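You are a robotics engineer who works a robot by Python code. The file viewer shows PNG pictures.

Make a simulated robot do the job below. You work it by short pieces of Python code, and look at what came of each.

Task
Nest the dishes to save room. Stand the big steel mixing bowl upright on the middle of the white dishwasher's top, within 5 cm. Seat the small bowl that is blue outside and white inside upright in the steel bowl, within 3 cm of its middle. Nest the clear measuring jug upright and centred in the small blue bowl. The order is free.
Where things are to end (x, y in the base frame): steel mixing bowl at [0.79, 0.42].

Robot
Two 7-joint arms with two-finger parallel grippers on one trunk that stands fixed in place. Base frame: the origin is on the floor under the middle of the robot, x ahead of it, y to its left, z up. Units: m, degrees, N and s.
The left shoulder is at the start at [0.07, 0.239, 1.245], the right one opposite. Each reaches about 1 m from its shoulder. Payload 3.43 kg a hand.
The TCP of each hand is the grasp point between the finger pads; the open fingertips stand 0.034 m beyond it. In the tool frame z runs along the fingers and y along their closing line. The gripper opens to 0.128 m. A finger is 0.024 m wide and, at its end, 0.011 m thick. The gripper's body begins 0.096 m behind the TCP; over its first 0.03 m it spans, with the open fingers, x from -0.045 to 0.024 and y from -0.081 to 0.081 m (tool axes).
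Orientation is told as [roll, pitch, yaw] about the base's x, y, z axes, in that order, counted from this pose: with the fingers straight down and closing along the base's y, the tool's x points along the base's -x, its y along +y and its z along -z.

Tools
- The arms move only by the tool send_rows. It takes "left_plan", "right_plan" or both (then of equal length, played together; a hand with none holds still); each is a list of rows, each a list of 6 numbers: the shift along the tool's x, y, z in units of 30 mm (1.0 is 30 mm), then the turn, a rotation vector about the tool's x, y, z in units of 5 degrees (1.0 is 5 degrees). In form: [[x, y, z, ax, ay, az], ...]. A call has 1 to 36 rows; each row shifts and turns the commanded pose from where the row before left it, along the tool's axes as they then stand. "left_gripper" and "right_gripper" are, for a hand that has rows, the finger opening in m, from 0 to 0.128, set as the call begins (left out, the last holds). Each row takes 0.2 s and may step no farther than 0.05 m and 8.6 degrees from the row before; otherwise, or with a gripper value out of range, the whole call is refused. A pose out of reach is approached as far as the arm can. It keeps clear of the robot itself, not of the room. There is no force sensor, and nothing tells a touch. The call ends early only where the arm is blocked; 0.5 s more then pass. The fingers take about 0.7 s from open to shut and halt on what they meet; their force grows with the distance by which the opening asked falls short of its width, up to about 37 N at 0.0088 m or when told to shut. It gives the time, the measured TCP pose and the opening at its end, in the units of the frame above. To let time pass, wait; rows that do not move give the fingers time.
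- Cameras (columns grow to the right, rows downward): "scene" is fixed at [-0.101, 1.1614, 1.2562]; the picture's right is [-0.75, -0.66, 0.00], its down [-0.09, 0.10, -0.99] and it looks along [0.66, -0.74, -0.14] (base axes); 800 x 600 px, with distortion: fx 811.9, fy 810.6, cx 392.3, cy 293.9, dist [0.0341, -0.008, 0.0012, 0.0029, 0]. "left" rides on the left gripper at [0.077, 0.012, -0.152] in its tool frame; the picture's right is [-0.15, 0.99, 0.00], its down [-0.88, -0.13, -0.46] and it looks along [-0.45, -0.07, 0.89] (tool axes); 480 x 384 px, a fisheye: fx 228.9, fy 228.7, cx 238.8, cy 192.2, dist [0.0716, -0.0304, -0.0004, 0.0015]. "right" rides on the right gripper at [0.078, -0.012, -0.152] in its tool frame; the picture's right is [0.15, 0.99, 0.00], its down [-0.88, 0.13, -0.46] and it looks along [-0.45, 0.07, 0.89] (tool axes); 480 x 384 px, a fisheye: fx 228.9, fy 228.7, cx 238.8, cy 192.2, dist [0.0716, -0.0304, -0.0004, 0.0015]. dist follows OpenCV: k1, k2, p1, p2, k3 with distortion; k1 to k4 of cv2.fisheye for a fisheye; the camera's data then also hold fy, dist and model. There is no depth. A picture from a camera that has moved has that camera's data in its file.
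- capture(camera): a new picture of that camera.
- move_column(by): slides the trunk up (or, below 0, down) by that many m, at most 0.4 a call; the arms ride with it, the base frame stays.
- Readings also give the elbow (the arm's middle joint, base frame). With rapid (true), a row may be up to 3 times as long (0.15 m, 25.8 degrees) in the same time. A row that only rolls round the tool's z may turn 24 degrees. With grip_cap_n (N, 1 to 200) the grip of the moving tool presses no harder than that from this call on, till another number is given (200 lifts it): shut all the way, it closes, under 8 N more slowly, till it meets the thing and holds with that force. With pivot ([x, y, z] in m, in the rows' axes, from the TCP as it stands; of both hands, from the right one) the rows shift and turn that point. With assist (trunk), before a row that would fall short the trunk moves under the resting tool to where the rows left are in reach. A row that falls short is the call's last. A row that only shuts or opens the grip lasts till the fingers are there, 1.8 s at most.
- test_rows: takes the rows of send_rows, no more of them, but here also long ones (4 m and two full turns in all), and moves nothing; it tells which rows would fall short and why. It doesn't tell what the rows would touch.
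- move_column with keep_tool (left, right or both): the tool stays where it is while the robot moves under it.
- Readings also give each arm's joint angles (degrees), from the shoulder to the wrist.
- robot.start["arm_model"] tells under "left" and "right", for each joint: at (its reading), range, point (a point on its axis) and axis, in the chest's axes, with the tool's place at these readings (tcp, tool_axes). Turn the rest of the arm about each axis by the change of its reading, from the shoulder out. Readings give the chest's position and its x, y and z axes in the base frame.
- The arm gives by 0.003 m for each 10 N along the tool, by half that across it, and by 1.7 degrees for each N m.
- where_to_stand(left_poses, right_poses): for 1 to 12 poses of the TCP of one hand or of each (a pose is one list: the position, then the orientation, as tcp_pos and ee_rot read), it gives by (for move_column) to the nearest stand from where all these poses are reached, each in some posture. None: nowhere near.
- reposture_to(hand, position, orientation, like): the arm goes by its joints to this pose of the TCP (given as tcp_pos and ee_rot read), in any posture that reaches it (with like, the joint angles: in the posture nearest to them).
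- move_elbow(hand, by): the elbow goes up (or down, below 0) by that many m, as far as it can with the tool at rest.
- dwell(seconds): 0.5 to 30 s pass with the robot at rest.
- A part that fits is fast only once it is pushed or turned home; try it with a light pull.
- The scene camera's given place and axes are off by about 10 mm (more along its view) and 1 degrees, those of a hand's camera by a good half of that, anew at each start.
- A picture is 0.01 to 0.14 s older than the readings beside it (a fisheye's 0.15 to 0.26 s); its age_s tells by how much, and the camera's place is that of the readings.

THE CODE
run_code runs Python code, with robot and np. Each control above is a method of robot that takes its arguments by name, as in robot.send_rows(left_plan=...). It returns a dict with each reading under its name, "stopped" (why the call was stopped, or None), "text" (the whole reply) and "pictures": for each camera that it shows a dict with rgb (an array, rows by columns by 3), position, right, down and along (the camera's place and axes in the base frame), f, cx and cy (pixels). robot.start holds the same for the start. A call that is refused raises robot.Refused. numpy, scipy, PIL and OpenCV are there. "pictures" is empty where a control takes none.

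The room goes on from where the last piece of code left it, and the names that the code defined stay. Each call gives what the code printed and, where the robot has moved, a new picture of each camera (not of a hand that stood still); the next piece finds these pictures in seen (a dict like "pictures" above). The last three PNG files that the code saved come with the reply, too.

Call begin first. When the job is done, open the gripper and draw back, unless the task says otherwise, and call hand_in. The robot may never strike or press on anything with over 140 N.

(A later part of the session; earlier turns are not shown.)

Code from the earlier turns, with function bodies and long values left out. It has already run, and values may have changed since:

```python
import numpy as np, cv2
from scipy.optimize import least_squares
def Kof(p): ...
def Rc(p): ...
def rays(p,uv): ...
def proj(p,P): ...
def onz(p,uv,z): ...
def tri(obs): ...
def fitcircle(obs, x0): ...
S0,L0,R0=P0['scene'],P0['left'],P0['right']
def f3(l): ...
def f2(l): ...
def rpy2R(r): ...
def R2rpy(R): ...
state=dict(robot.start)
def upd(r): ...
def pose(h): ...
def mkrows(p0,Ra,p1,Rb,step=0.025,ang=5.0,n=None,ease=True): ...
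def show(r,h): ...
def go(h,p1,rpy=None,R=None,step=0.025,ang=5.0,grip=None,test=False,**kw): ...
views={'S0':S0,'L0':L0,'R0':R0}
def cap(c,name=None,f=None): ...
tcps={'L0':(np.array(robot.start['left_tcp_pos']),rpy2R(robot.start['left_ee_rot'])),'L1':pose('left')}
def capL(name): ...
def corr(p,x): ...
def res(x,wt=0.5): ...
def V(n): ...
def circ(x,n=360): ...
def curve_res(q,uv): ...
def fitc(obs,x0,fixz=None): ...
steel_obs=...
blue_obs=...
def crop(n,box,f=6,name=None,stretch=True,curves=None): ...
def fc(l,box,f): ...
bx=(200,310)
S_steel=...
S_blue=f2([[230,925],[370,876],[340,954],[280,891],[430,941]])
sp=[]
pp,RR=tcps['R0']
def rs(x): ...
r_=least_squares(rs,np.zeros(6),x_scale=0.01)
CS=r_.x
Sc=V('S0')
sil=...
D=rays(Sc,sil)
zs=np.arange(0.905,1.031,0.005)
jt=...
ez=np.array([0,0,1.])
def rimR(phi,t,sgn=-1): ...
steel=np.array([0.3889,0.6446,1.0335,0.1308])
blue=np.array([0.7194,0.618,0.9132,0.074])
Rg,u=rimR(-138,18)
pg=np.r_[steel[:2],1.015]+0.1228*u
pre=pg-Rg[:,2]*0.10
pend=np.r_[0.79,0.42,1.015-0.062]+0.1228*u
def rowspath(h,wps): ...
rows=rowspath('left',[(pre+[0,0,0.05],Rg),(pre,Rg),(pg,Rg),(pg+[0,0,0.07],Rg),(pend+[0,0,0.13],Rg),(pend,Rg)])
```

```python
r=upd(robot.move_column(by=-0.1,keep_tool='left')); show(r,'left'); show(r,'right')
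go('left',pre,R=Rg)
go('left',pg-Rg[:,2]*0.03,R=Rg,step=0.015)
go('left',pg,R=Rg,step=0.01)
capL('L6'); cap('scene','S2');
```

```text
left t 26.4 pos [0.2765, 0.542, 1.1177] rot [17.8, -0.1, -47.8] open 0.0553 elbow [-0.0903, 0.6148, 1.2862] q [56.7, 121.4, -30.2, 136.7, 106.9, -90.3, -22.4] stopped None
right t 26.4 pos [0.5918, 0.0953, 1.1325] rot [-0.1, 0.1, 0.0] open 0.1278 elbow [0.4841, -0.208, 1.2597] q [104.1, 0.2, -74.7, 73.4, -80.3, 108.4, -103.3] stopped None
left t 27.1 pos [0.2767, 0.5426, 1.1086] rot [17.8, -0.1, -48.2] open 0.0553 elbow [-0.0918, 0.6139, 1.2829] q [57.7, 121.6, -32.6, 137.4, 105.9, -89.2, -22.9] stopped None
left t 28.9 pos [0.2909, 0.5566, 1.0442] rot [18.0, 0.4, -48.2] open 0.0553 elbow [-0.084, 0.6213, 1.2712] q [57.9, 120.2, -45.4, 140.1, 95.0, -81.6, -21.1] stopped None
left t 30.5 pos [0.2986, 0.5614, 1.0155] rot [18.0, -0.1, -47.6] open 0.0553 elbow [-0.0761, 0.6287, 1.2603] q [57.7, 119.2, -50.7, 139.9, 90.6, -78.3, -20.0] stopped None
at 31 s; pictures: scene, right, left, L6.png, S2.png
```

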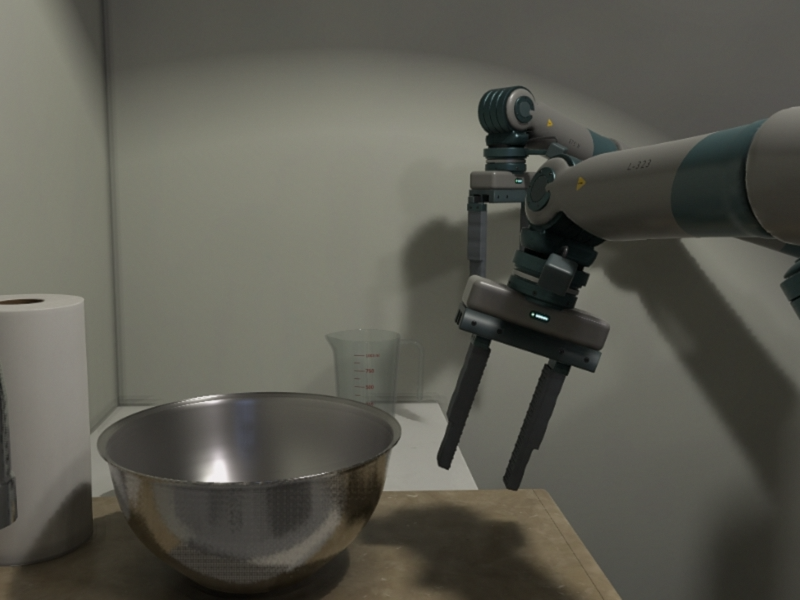

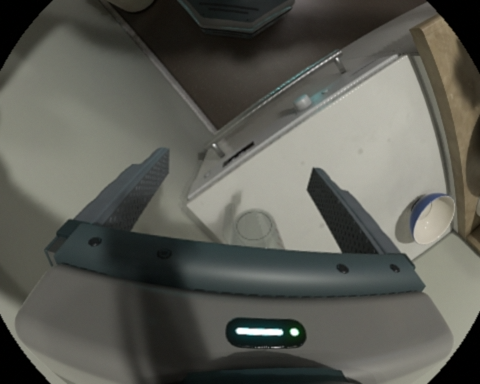

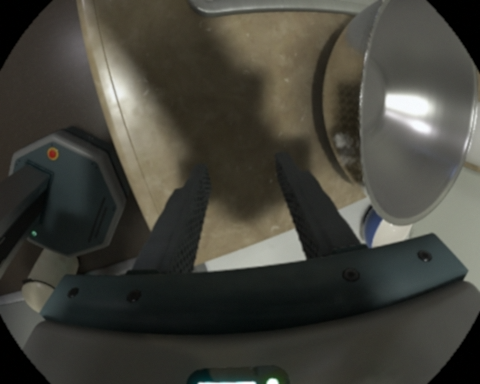

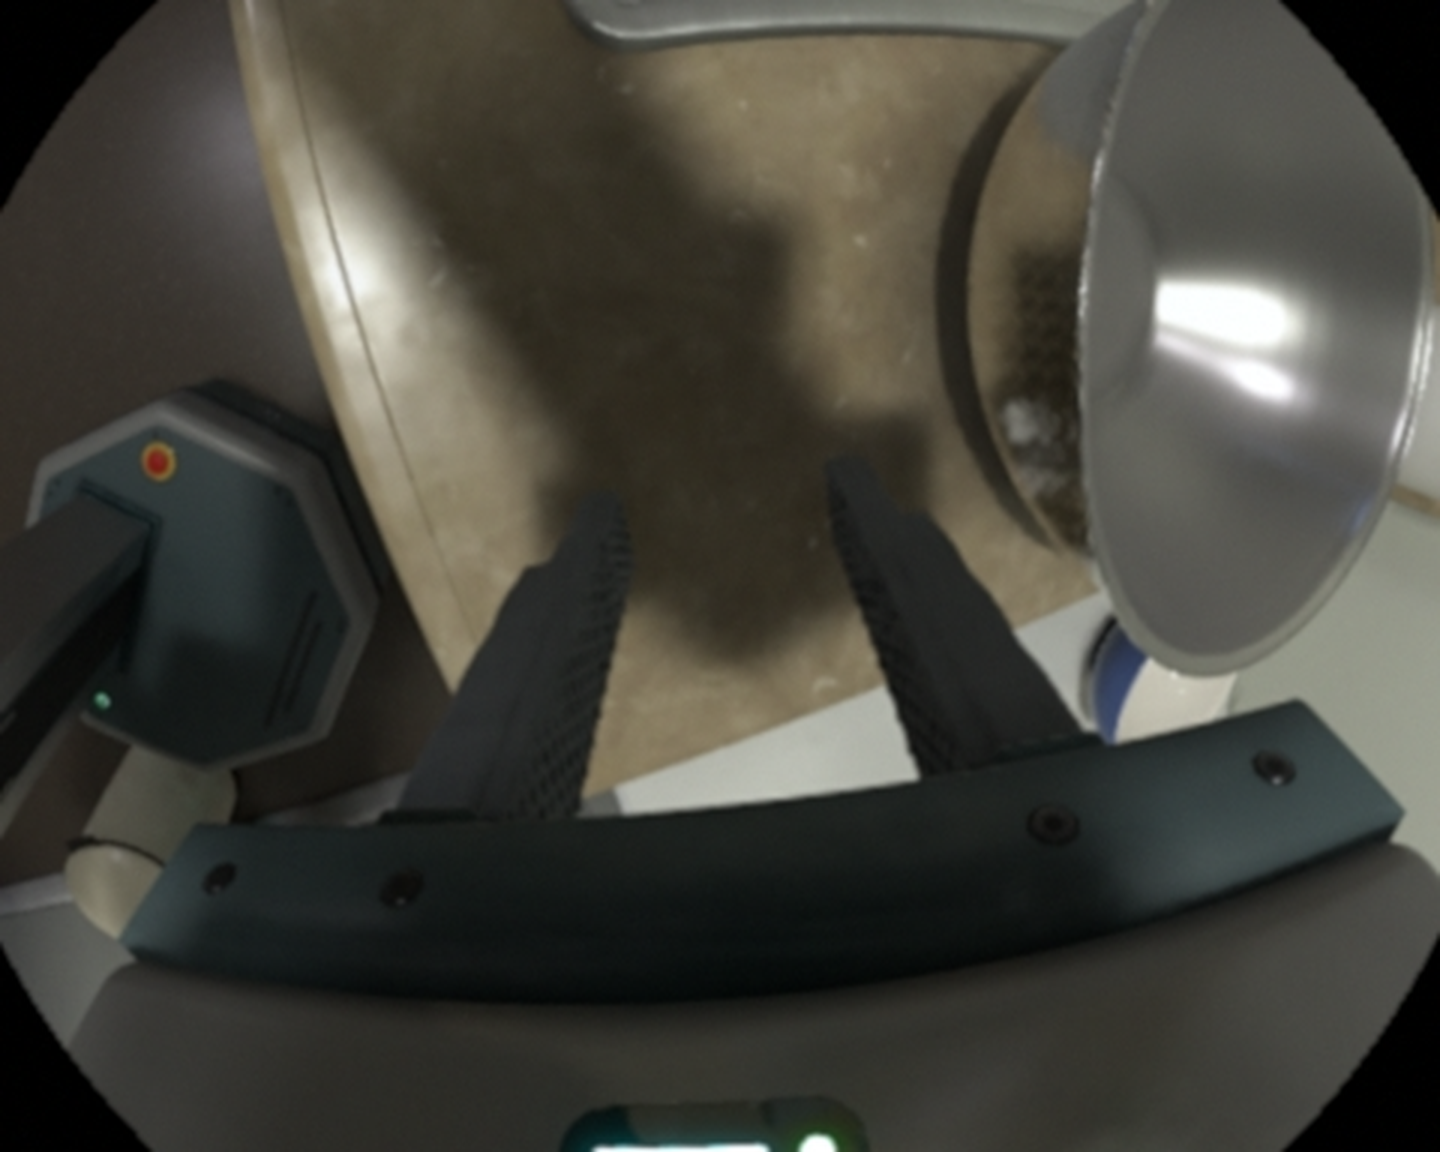

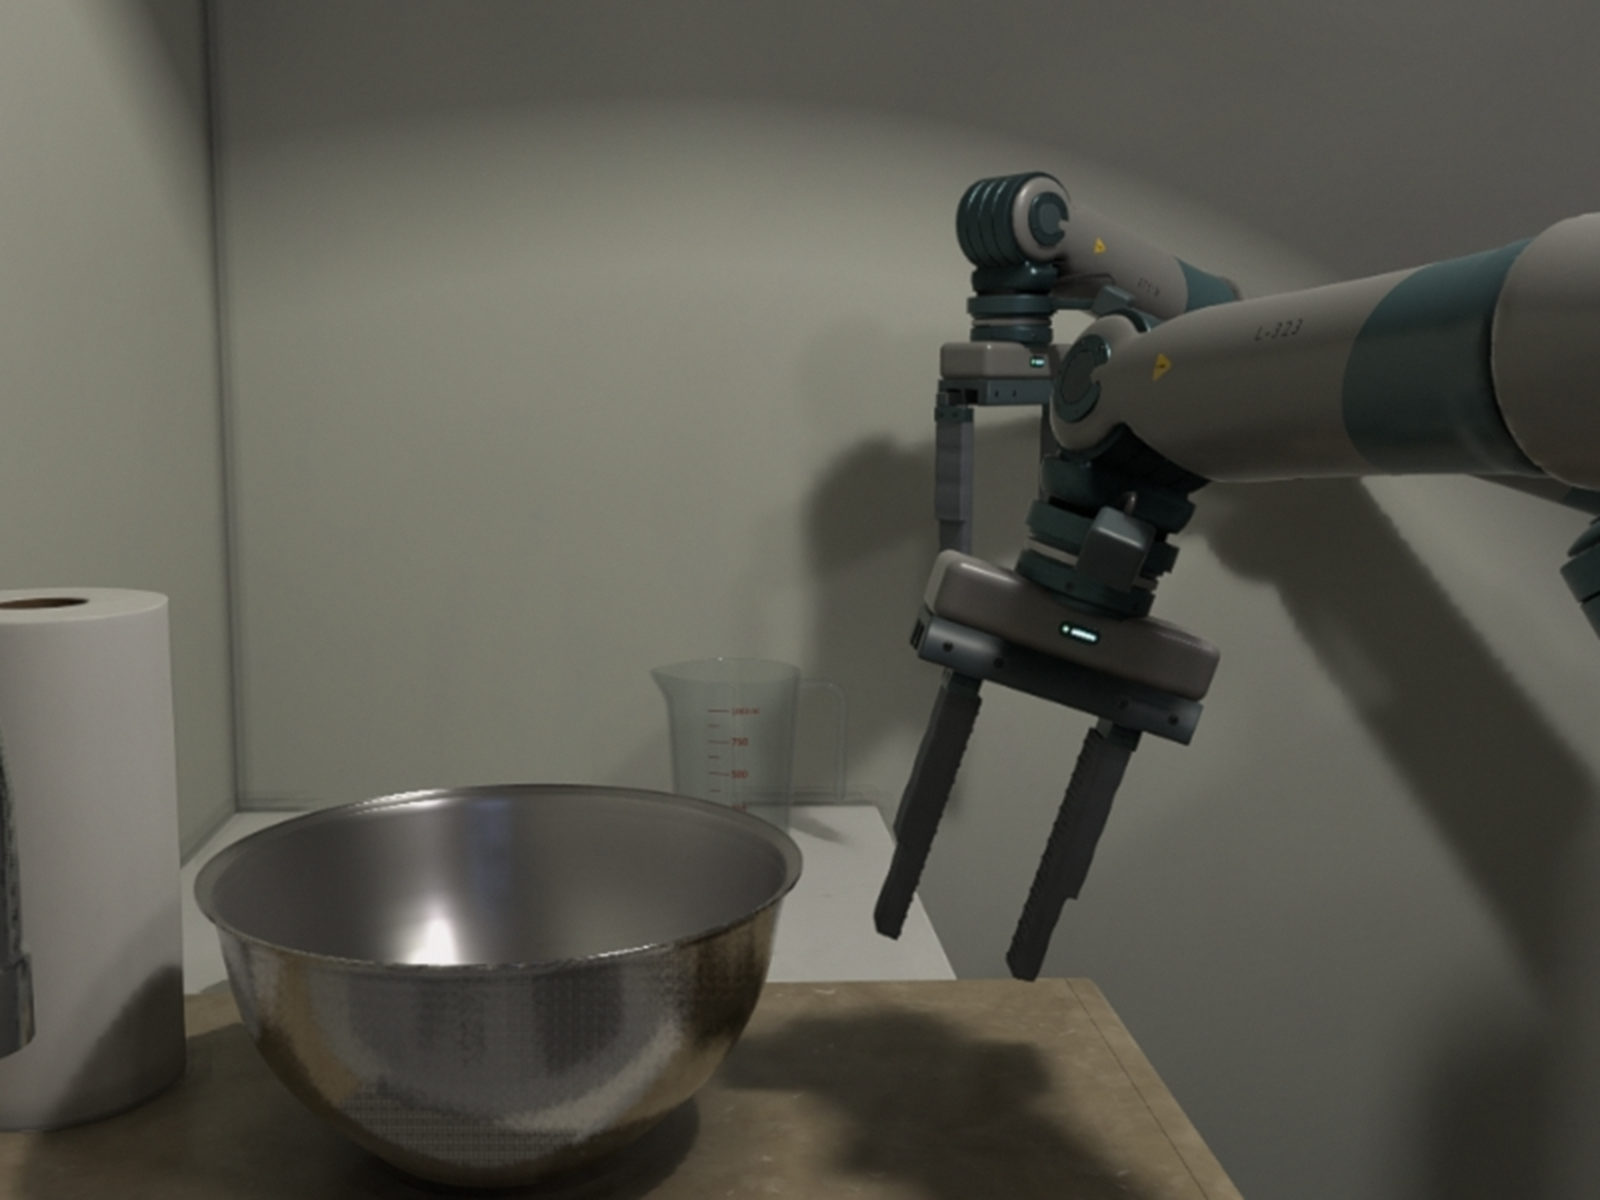

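```python
upd(robot.dwell(seconds=1.0)); cap('scene','S3')
for a,b in (('S2','S3'),('S1','S3')):
    d=np.abs(views[a]['rgb'].astype(float)-views[b]['rgb']).mean(2)
    print(a,b,'bowl area',d[390:590,100:400].mean().round(2),'roll top',d[290:330,0:90].mean().round(2))
obs=[('S3',f2([[195,885],[803,862],[520,784],[480,968],[300,952],[690,941],[330,805],[700,801]])),
     ('L6',f3([[1079,320],[1097,560],[1200,676],[1340,575],[1438,330],[1110,110],[1405,460]]))]
print(fitc(obs,[0.43,0.73,1.033,0.131]))
print(fitc(obs[:1],[0.43,0.73,1.033,0.131],fixz=1.0341))
# paper roll top
roll=[('S3',f2([[168,600],[80,588],[60,623],[130,616],[0,622],[0,590]])),('L0',f3([[1420,570],[1437,620],[1380,590],[1330,650],[1385,715]])),('L1',f3([[1364,300],[1410,175],[1420,415],[1378,220],[1378,370]]))]
print(fitc(roll,[0.58,0.85,1.14,0.06]))
```

```text
S2 S3 bowl area 0.8 roll top 0.81
S1 S3 bowl area 29.74 roll top 0.89
(array([0.4305, 0.7356, 1.0352, 0.1307]), array([ 1.2, -2.5, -0.1, -1.8, -0.4, -3.1, -0.8,  0.6,  1.5,  0.2, -0.9,
        1.2, -2.2,  3.2, -0.8]))
(array([0.4305, 0.7335, 1.0341, 0.132 ]), array([ 0.3,  0.4, -0.5, -0.4,  0.6, -1.2, -1.5,  0.7]))
(array([0.6296, 0.8435, 1.1401, 0.0554]), array([ 1.9, -0.7, -0.7, -0.8,  0.9, -1.6,  0.1,  0.5,  2. ,  2. ,  0.2,
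       -1.2, -1.6,  0.1, -1.1,  0.1]))
at 32 s; pictures: scene, S3.png
```

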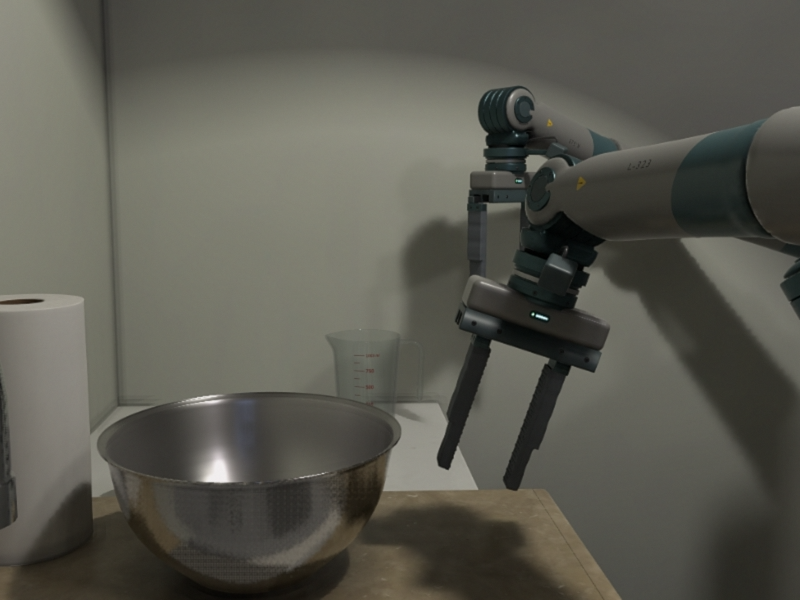

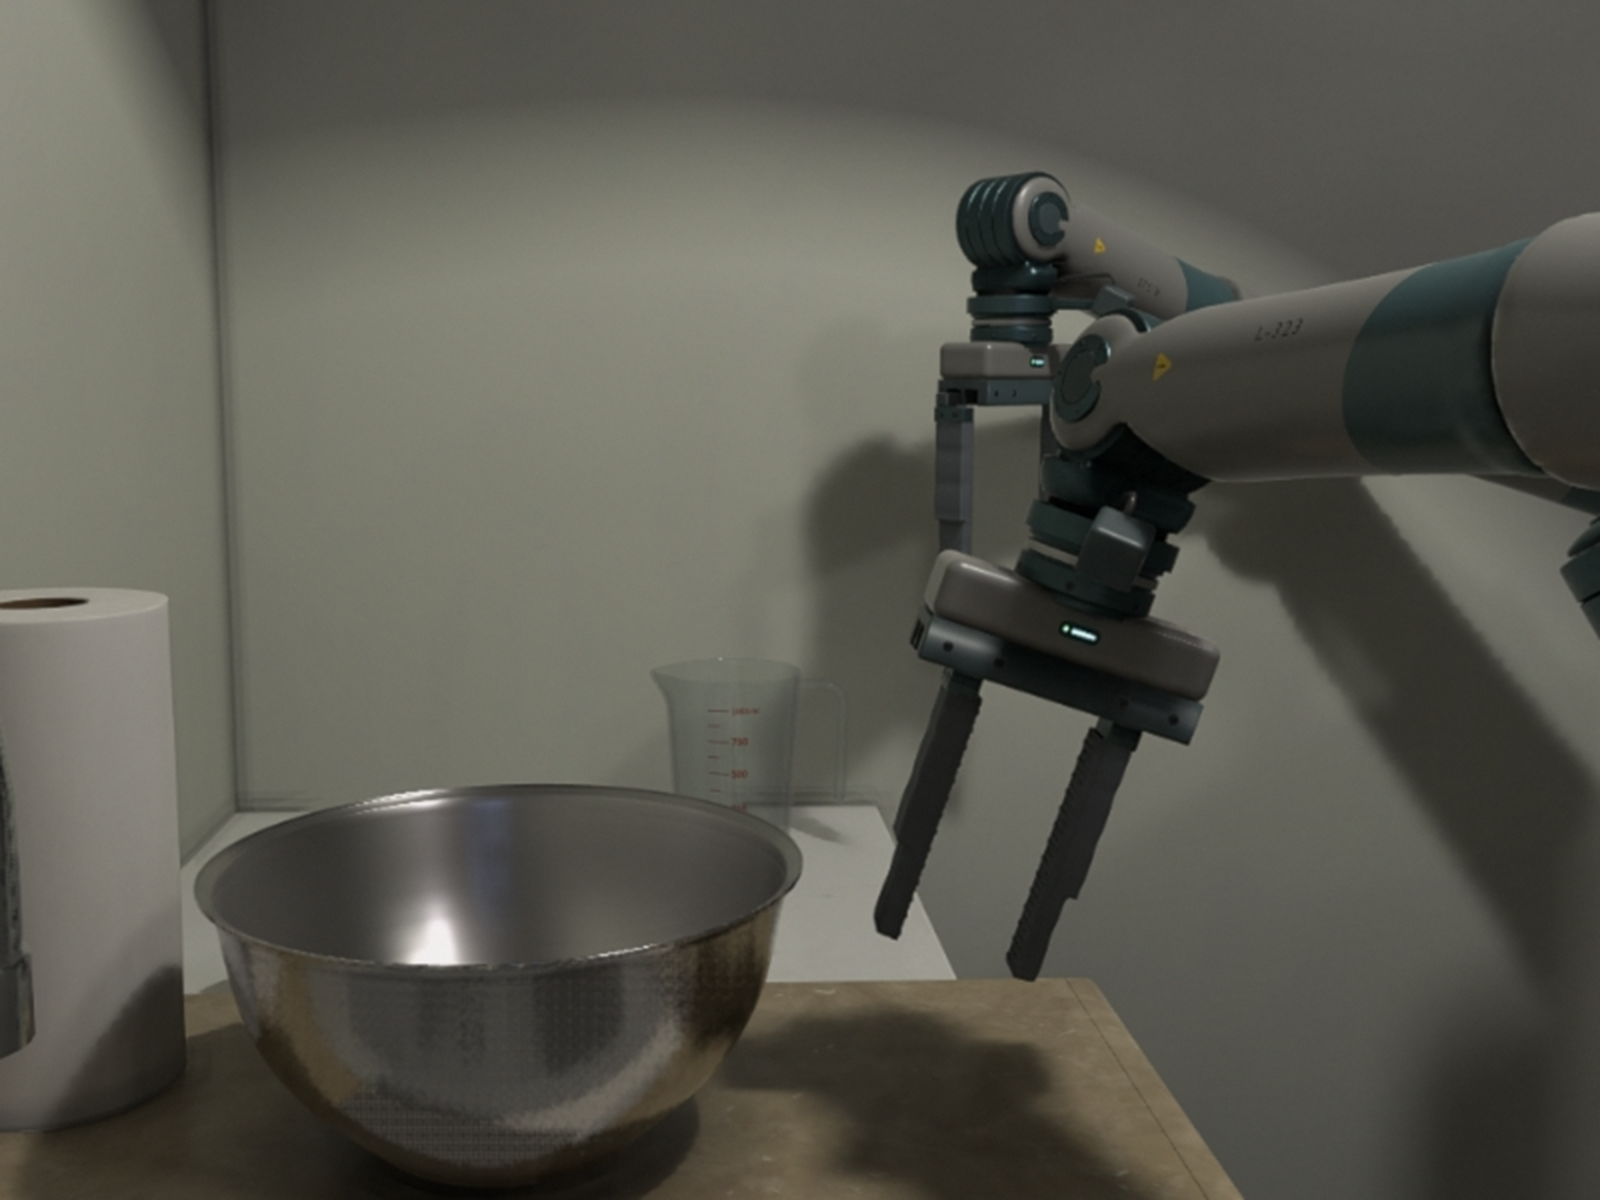

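```python
r=upd(robot.move_column(by=0.1)); show(r,'left')
steel=np.array([0.4305,0.7352,1.0338,0.1308])
pg=np.r_[steel[:2],1.015]+0.1228*u
pre=pg-Rg[:,2]*0.08
go('left',pre+[0,0,0.02],R=Rg,step=0.02)
go('left',pre,R=Rg,step=0.01)
capL('L7'); cap('scene','S4')
crop('L7',(120,0,480,288),4,stretch=False,curves=[circ(steel,120)])
```

```text
left t 33.9 pos [0.2983, 0.5627, 1.1136] rot [17.9, -0.1, -47.7] open 0.0553 elbow [-0.0781, 0.626, 1.3604] q [58.3, 119.0, -51.2, 140.1, 90.4, -78.6, -19.9] stopped None
left t 35.6 pos [0.3212, 0.6347, 1.1132] rot [17.9, -0.2, -48.3] open 0.0553 elbow [-0.0743, 0.6277, 1.3598] q [57.4, 118.6, -54.9, 127.3, 90.2, -75.1, -32.9] stopped None
left t 37.0 pos [0.32, 0.6384, 1.0909] rot [18.0, 0.3, -47.9] open 0.0553 elbow [-0.0725, 0.631, 1.3566] q [56.7, 118.3, -58.3, 128.1, 87.1, -72.4, -31.1] stopped None
at 38 s; pictures: scene, right, left, L7.png, S4.png, L7_c.png
```

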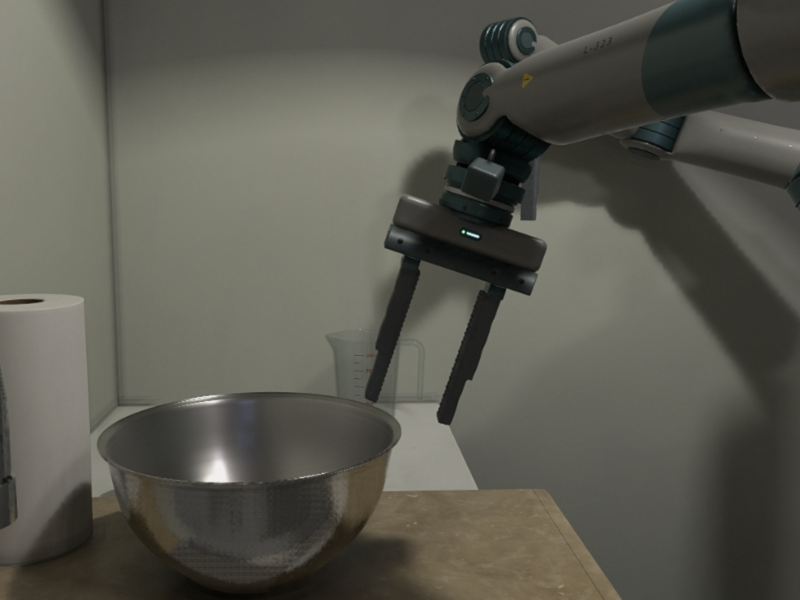

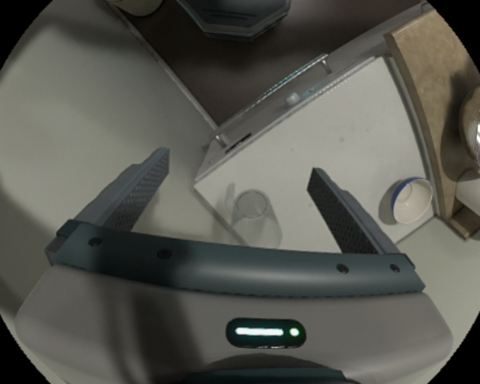

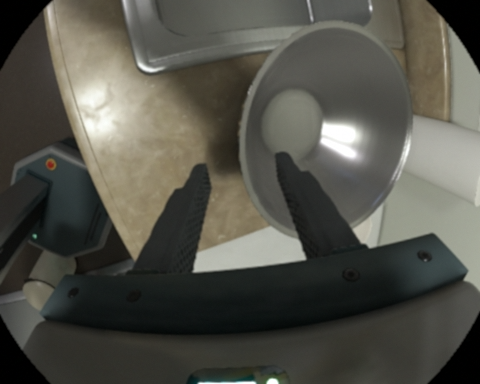

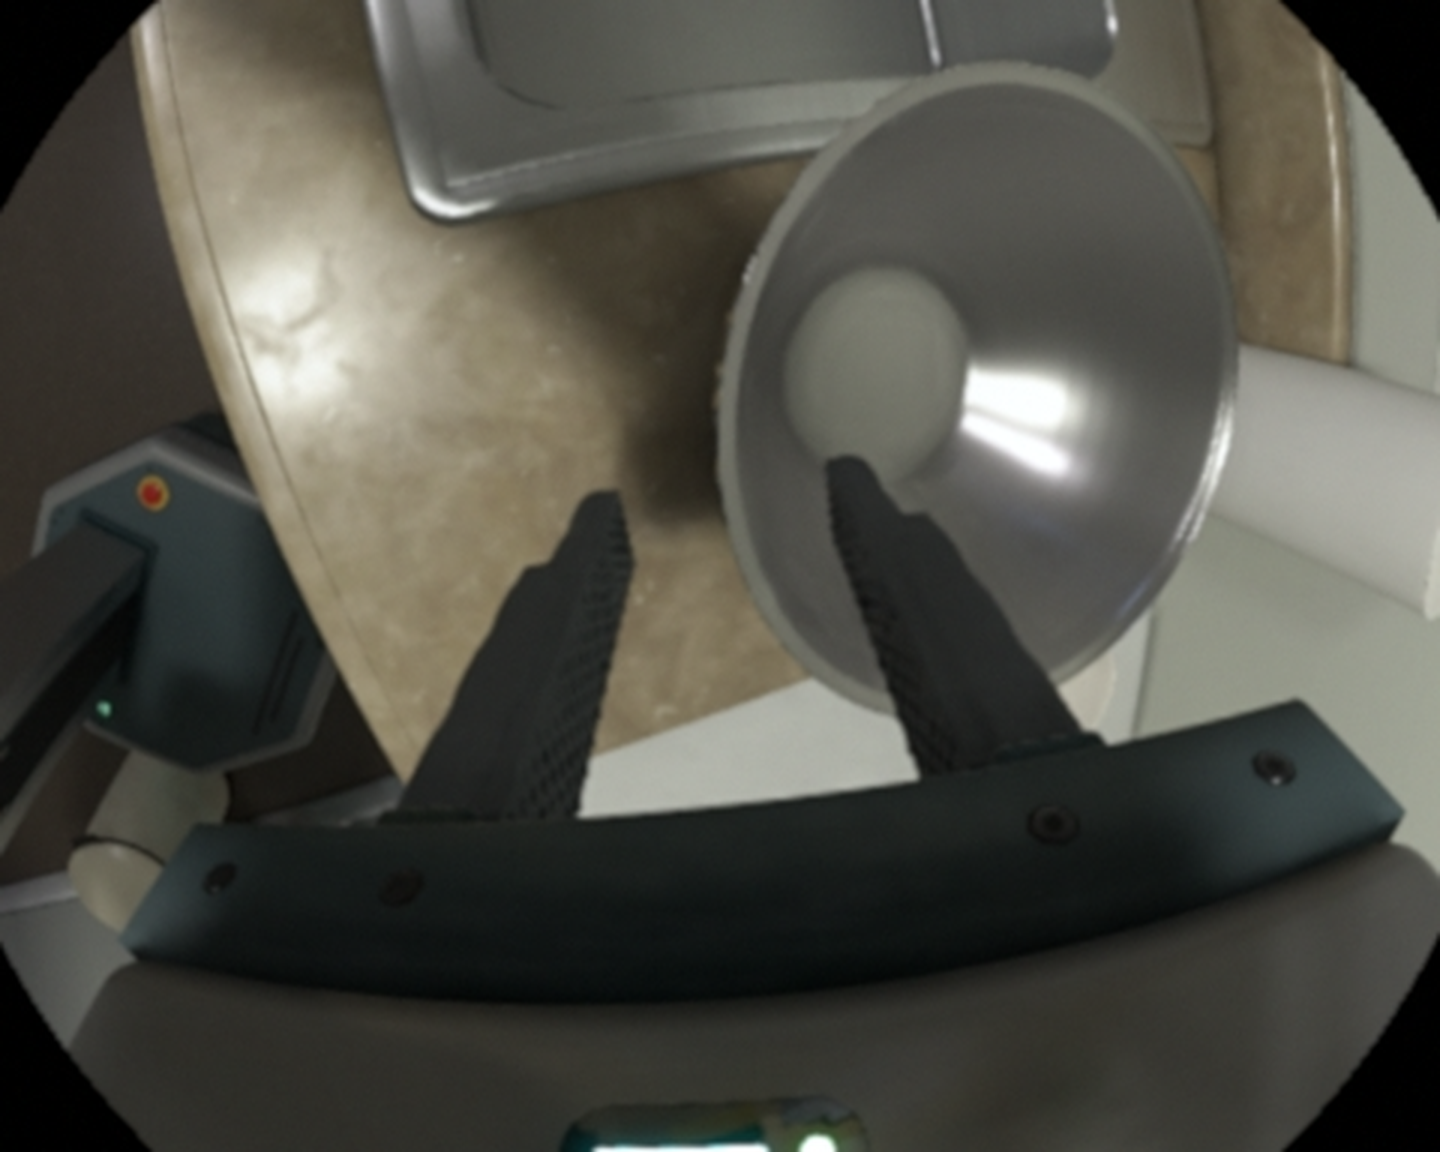

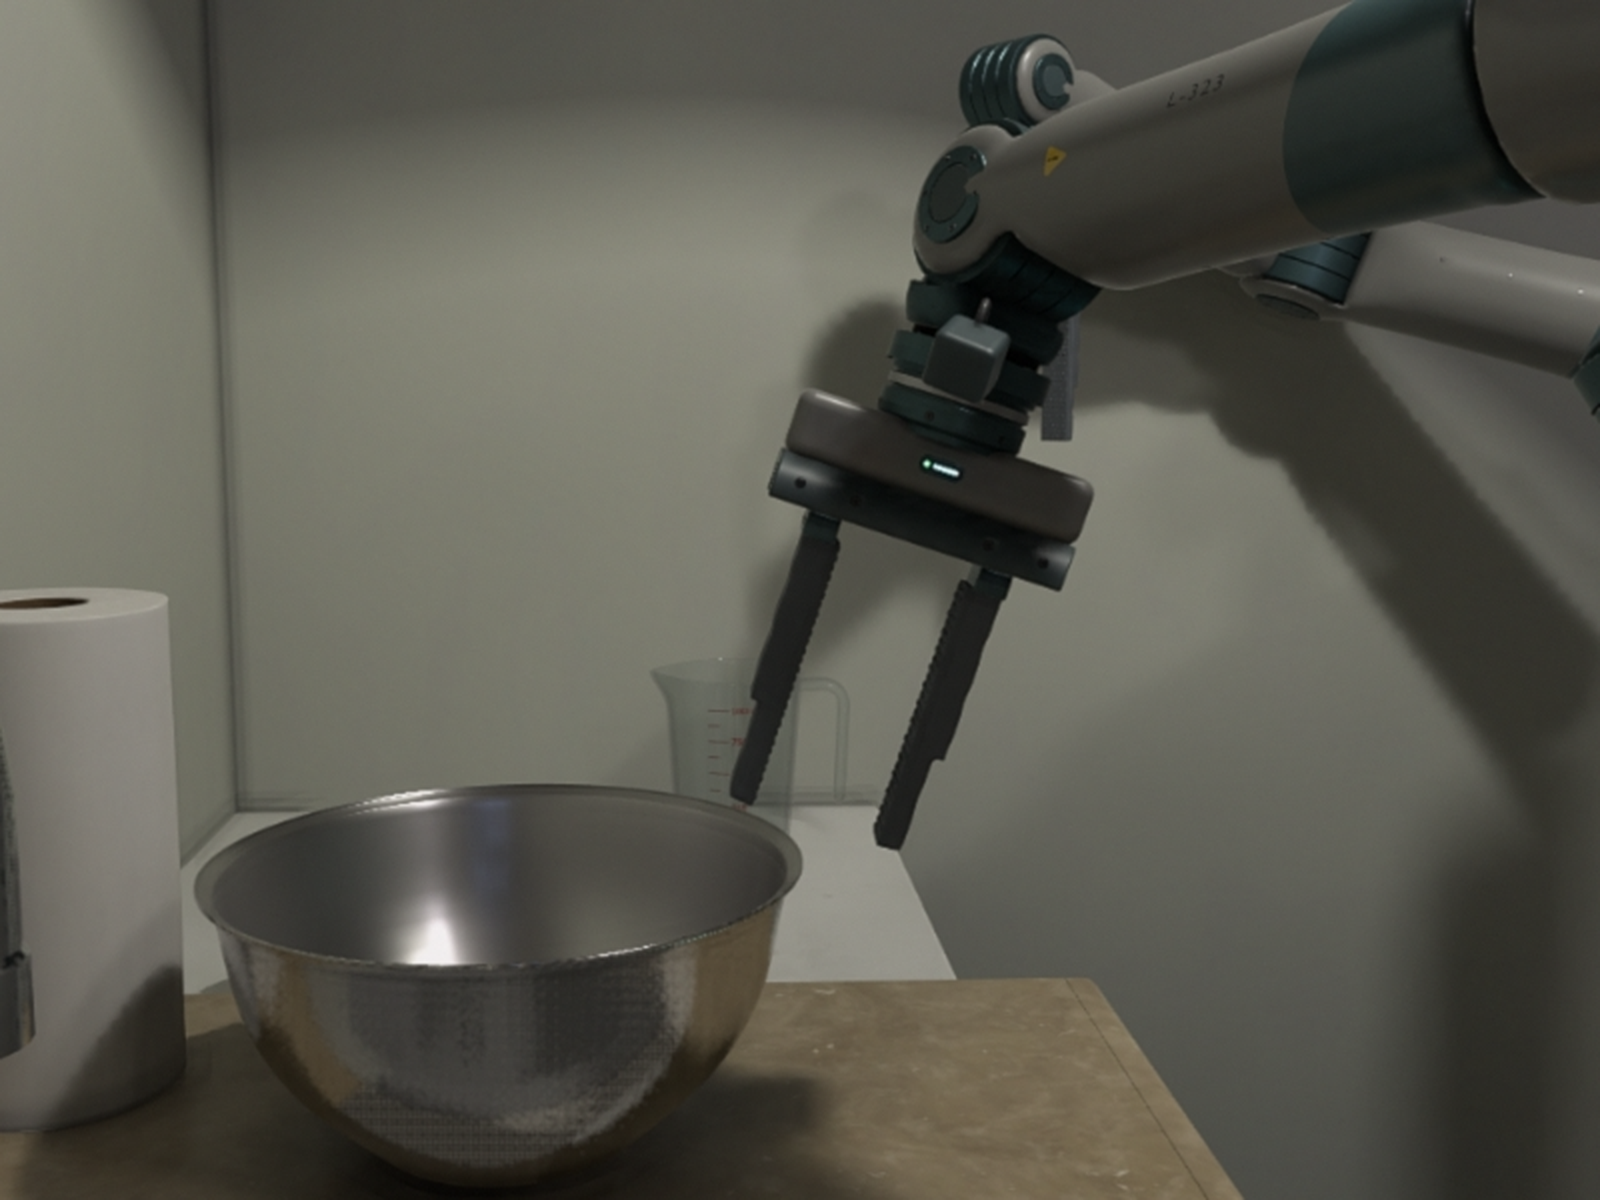

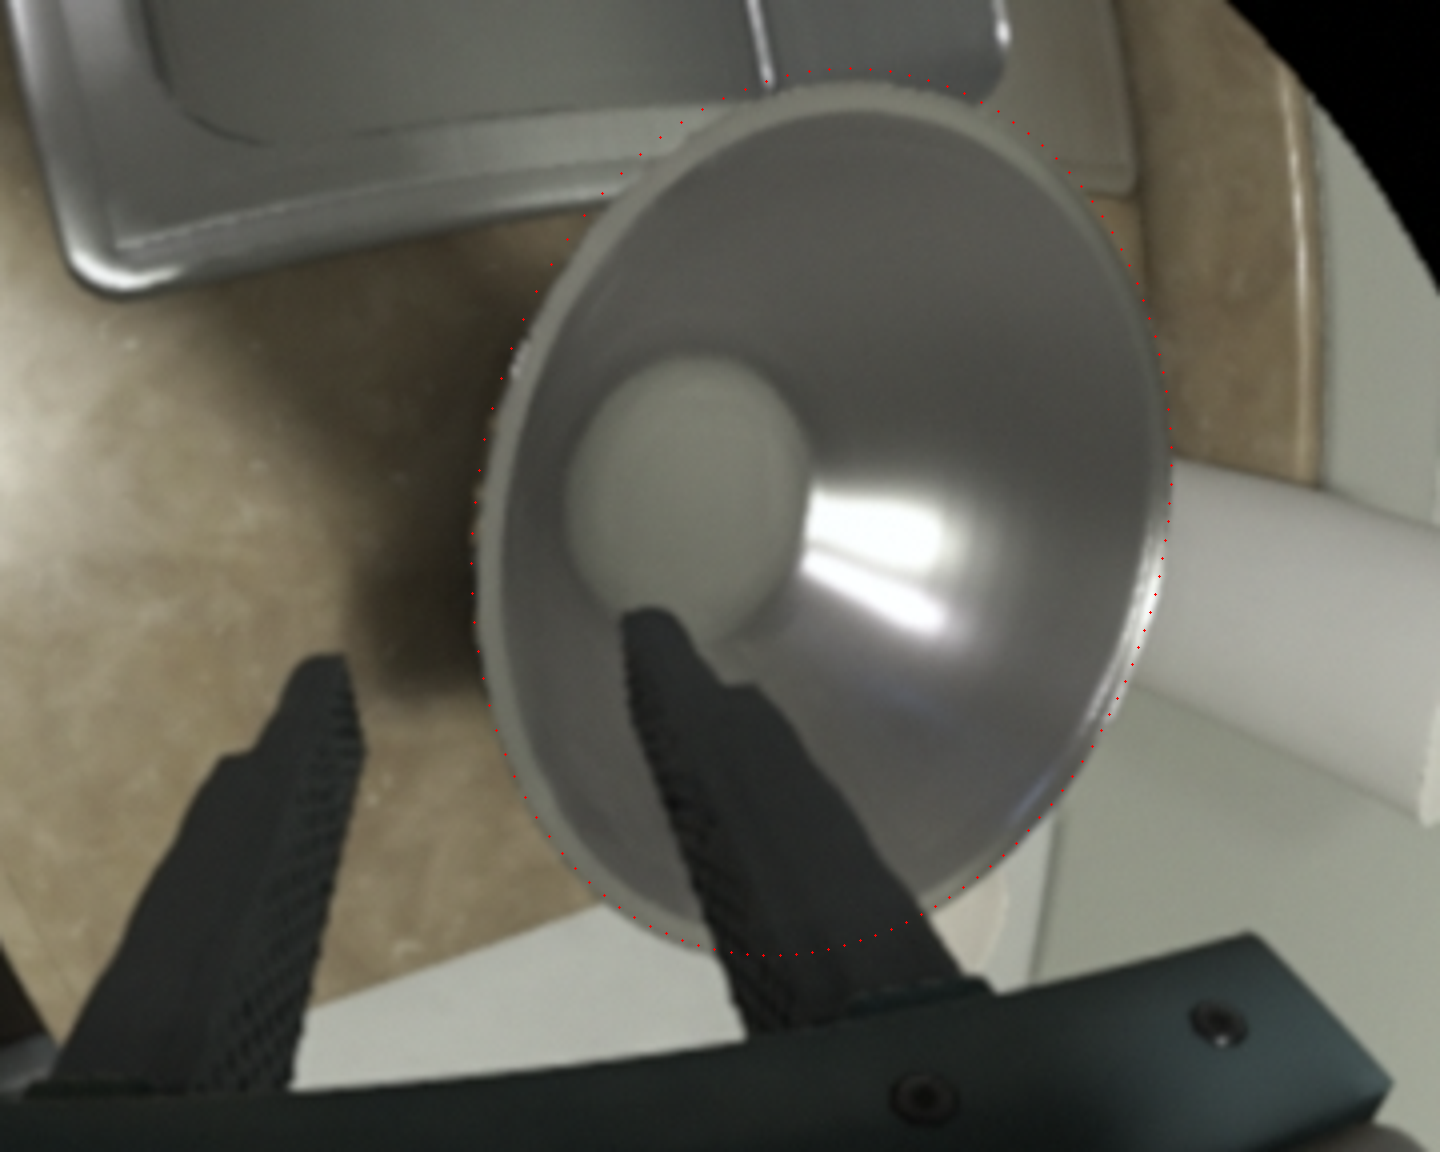

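```python
steel=np.array([0.4318,0.7335,1.033,0.1308])
pg=np.r_[steel[:2],1.014]+0.1228*u
go('left',pg-Rg[:,2]*0.04,R=Rg,step=0.01)
cap('scene','S5',1)
go('left',pg,R=Rg,step=0.01)
capL('L8'); cap('scene','S6');
```

```text
left t 39.5 pos [0.3314, 0.6431, 1.051] rot [18.4, -0.2, -47.8] open 0.0553 elbow [-0.0562, 0.6394, 1.3448] q [56.3, 115.9, -63.7, 127.3, 82.1, -67.9, -29.1] stopped None
left t 41.0 pos [0.3404, 0.6505, 1.0161] rot [17.8, -0.2, -48.1] open 0.0553 elbow [-0.038, 0.6436, 1.3368] q [54.6, 113.5, -67.9, 125.1, 78.5, -63.8, -28.5] stopped None
at 42 s; pictures: scene, left, S5.png, L8.png, S6.png
```

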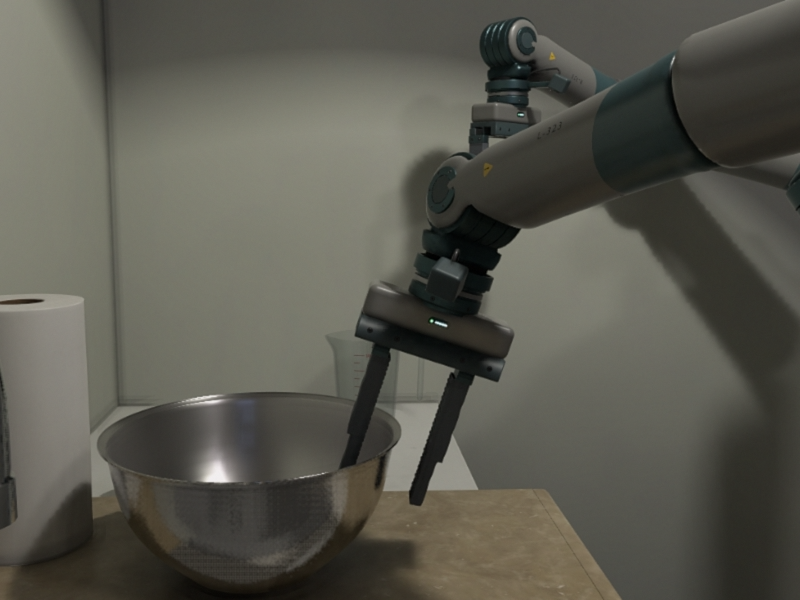

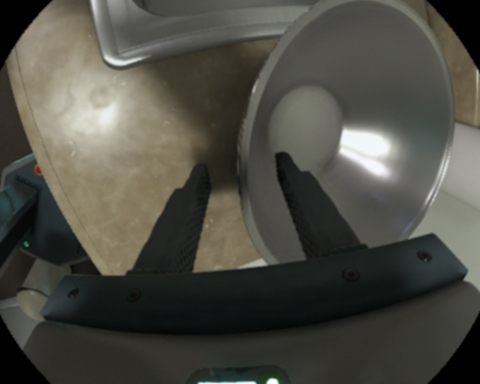

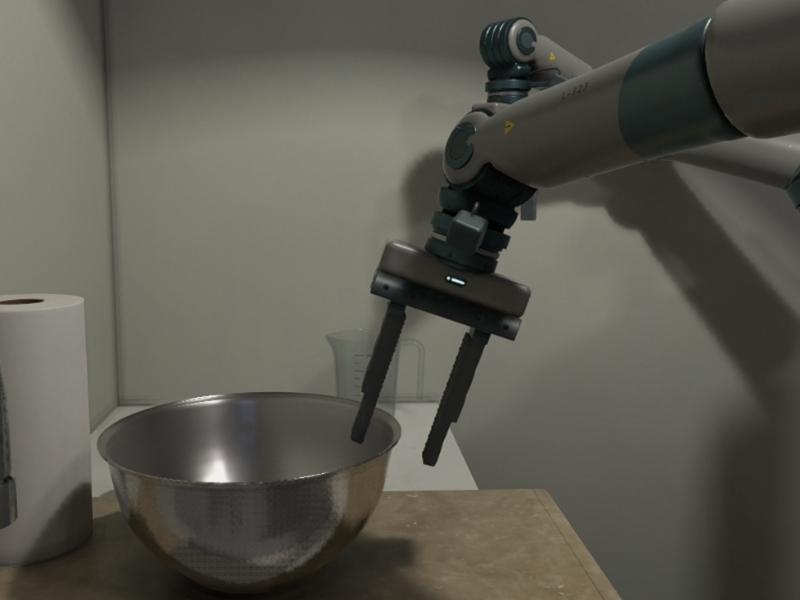

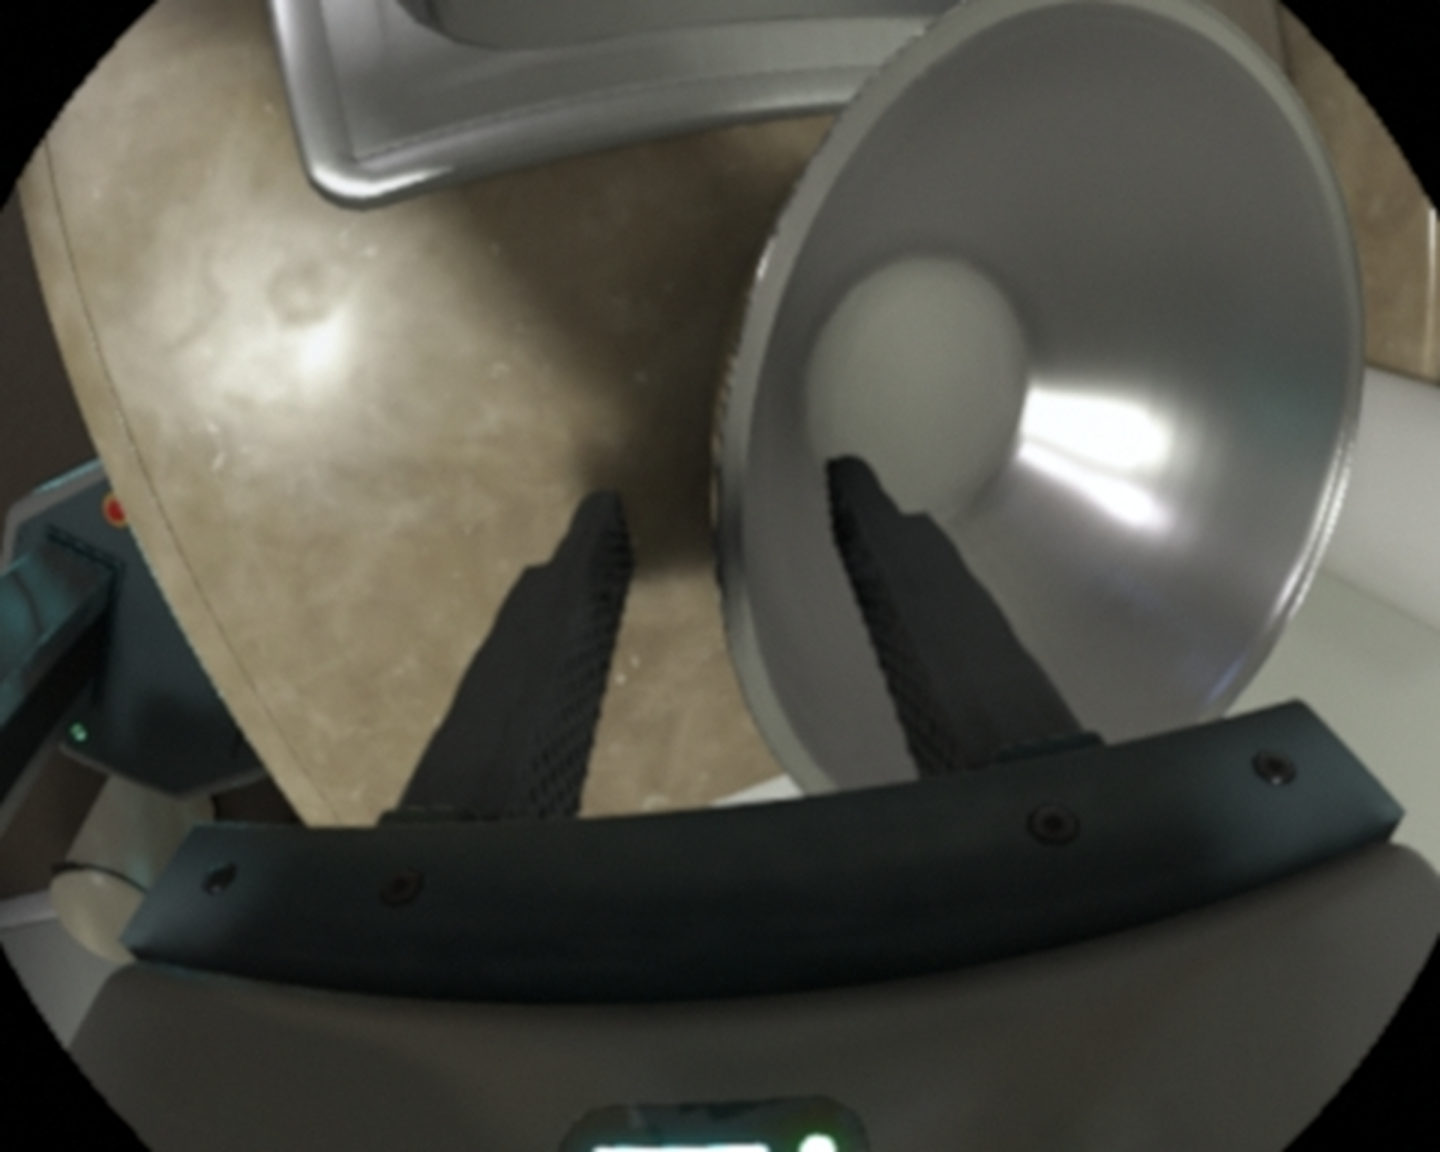

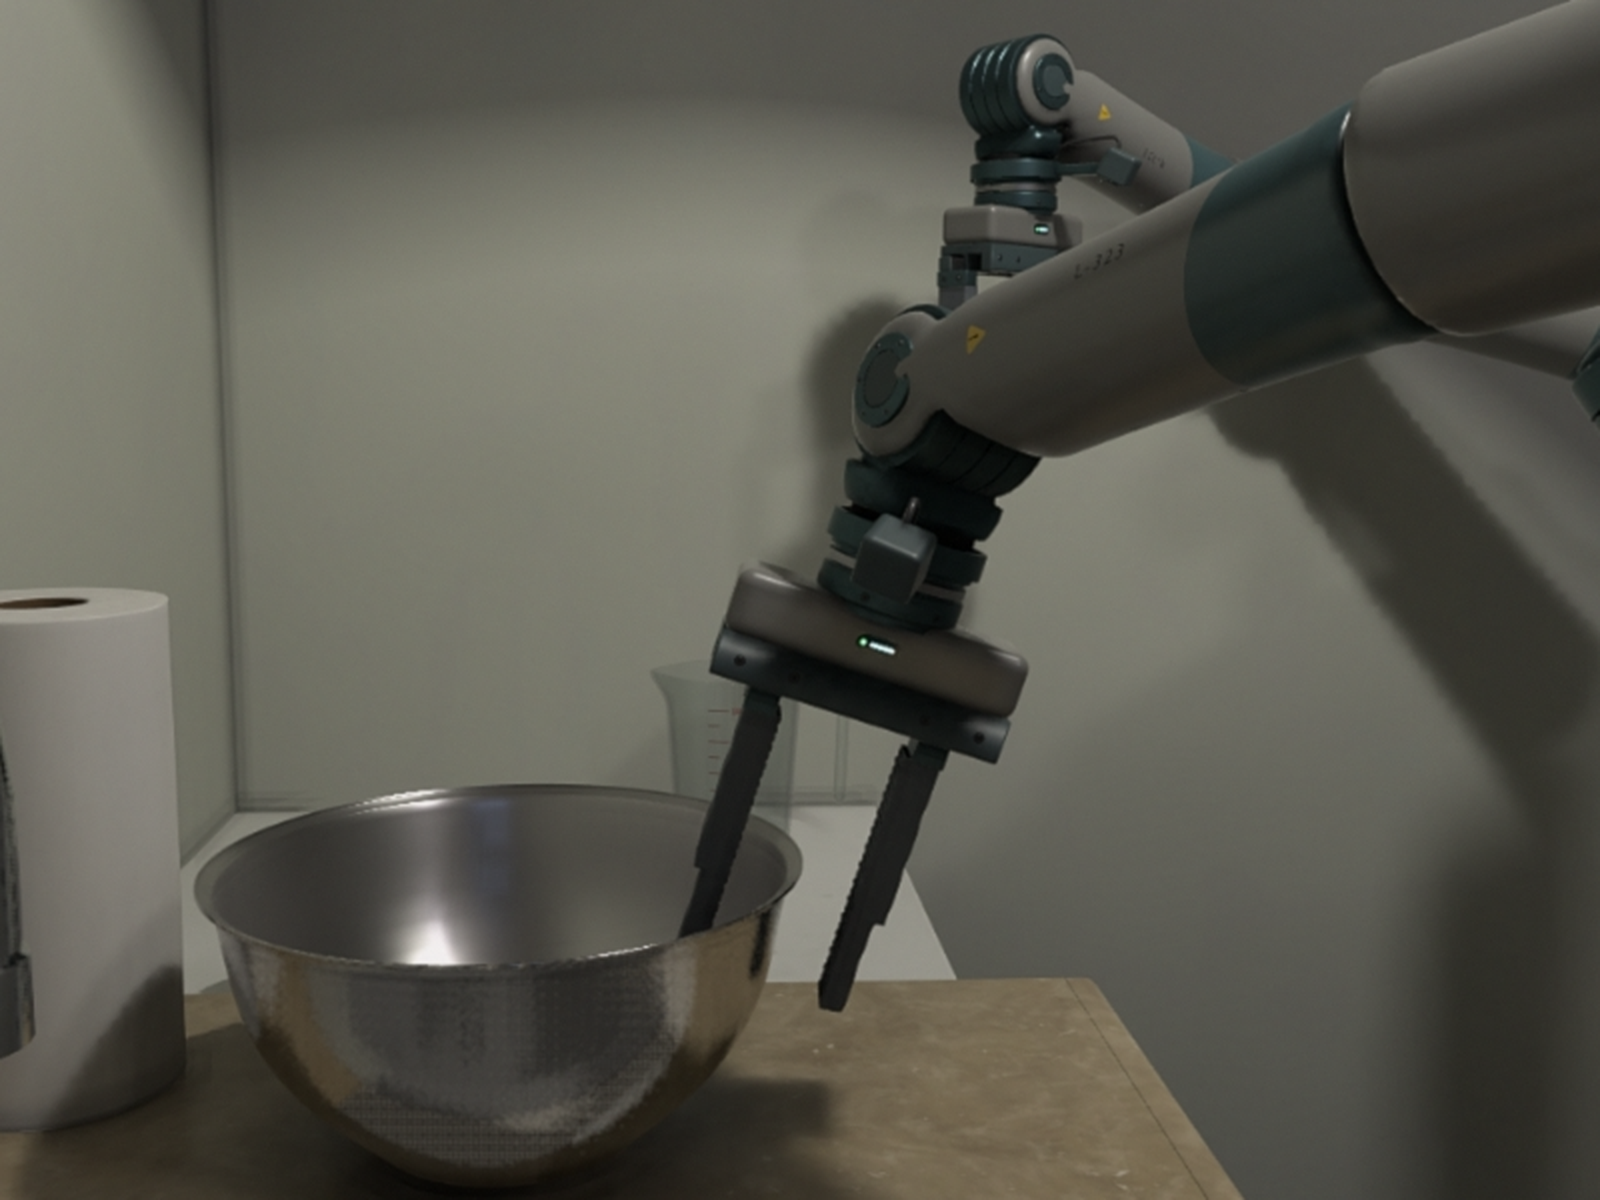

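```python
def grip(h,w,n=1,**kw):
    r=upd(robot.send_rows(**{h+'_plan':[[0]*6]*n,h+'_gripper':w},**kw)); show(r,h); return r
grip('left',0.022); grip('left',0.0); upd(robot.dwell(seconds=0.5))
cap('scene','S7',1); pgrip=pose('left')
go('left',pose('left')[0]+[0,0,0.025],step=0.005)
capL('L9'); cap('scene','S8');print(state['left_opening'])
```

```text
left t 42.1 pos [0.3407, 0.6508, 1.0157] rot [17.6, -0.2, -48.1] open 0.0222 elbow [-0.0388, 0.6449, 1.3364] q [54.5, 113.4, -67.9, 125.0, 78.6, -63.8, -28.6] stopped None
left t 43.6 pos [0.3409, 0.6503, 1.0161] rot [16.9, -0.2, -48.2] open 0.0139 elbow [-0.0359, 0.6467, 1.3346] q [54.4, 113.1, -67.4, 124.6, 79.7, -64.5, -29.3] stopped None
left t 46.4 pos [0.341, 0.6513, 1.0419] rot [17.6, -0.1, -48.2] open 0.0139 elbow [-0.0403, 0.6394, 1.3424] q [54.8, 114.4, -63.8, 124.8, 82.2, -67.0, -30.5] stopped None
0.0139
at 47 s; pictures: scene, left, S7.png, L9.png, S8.png
```

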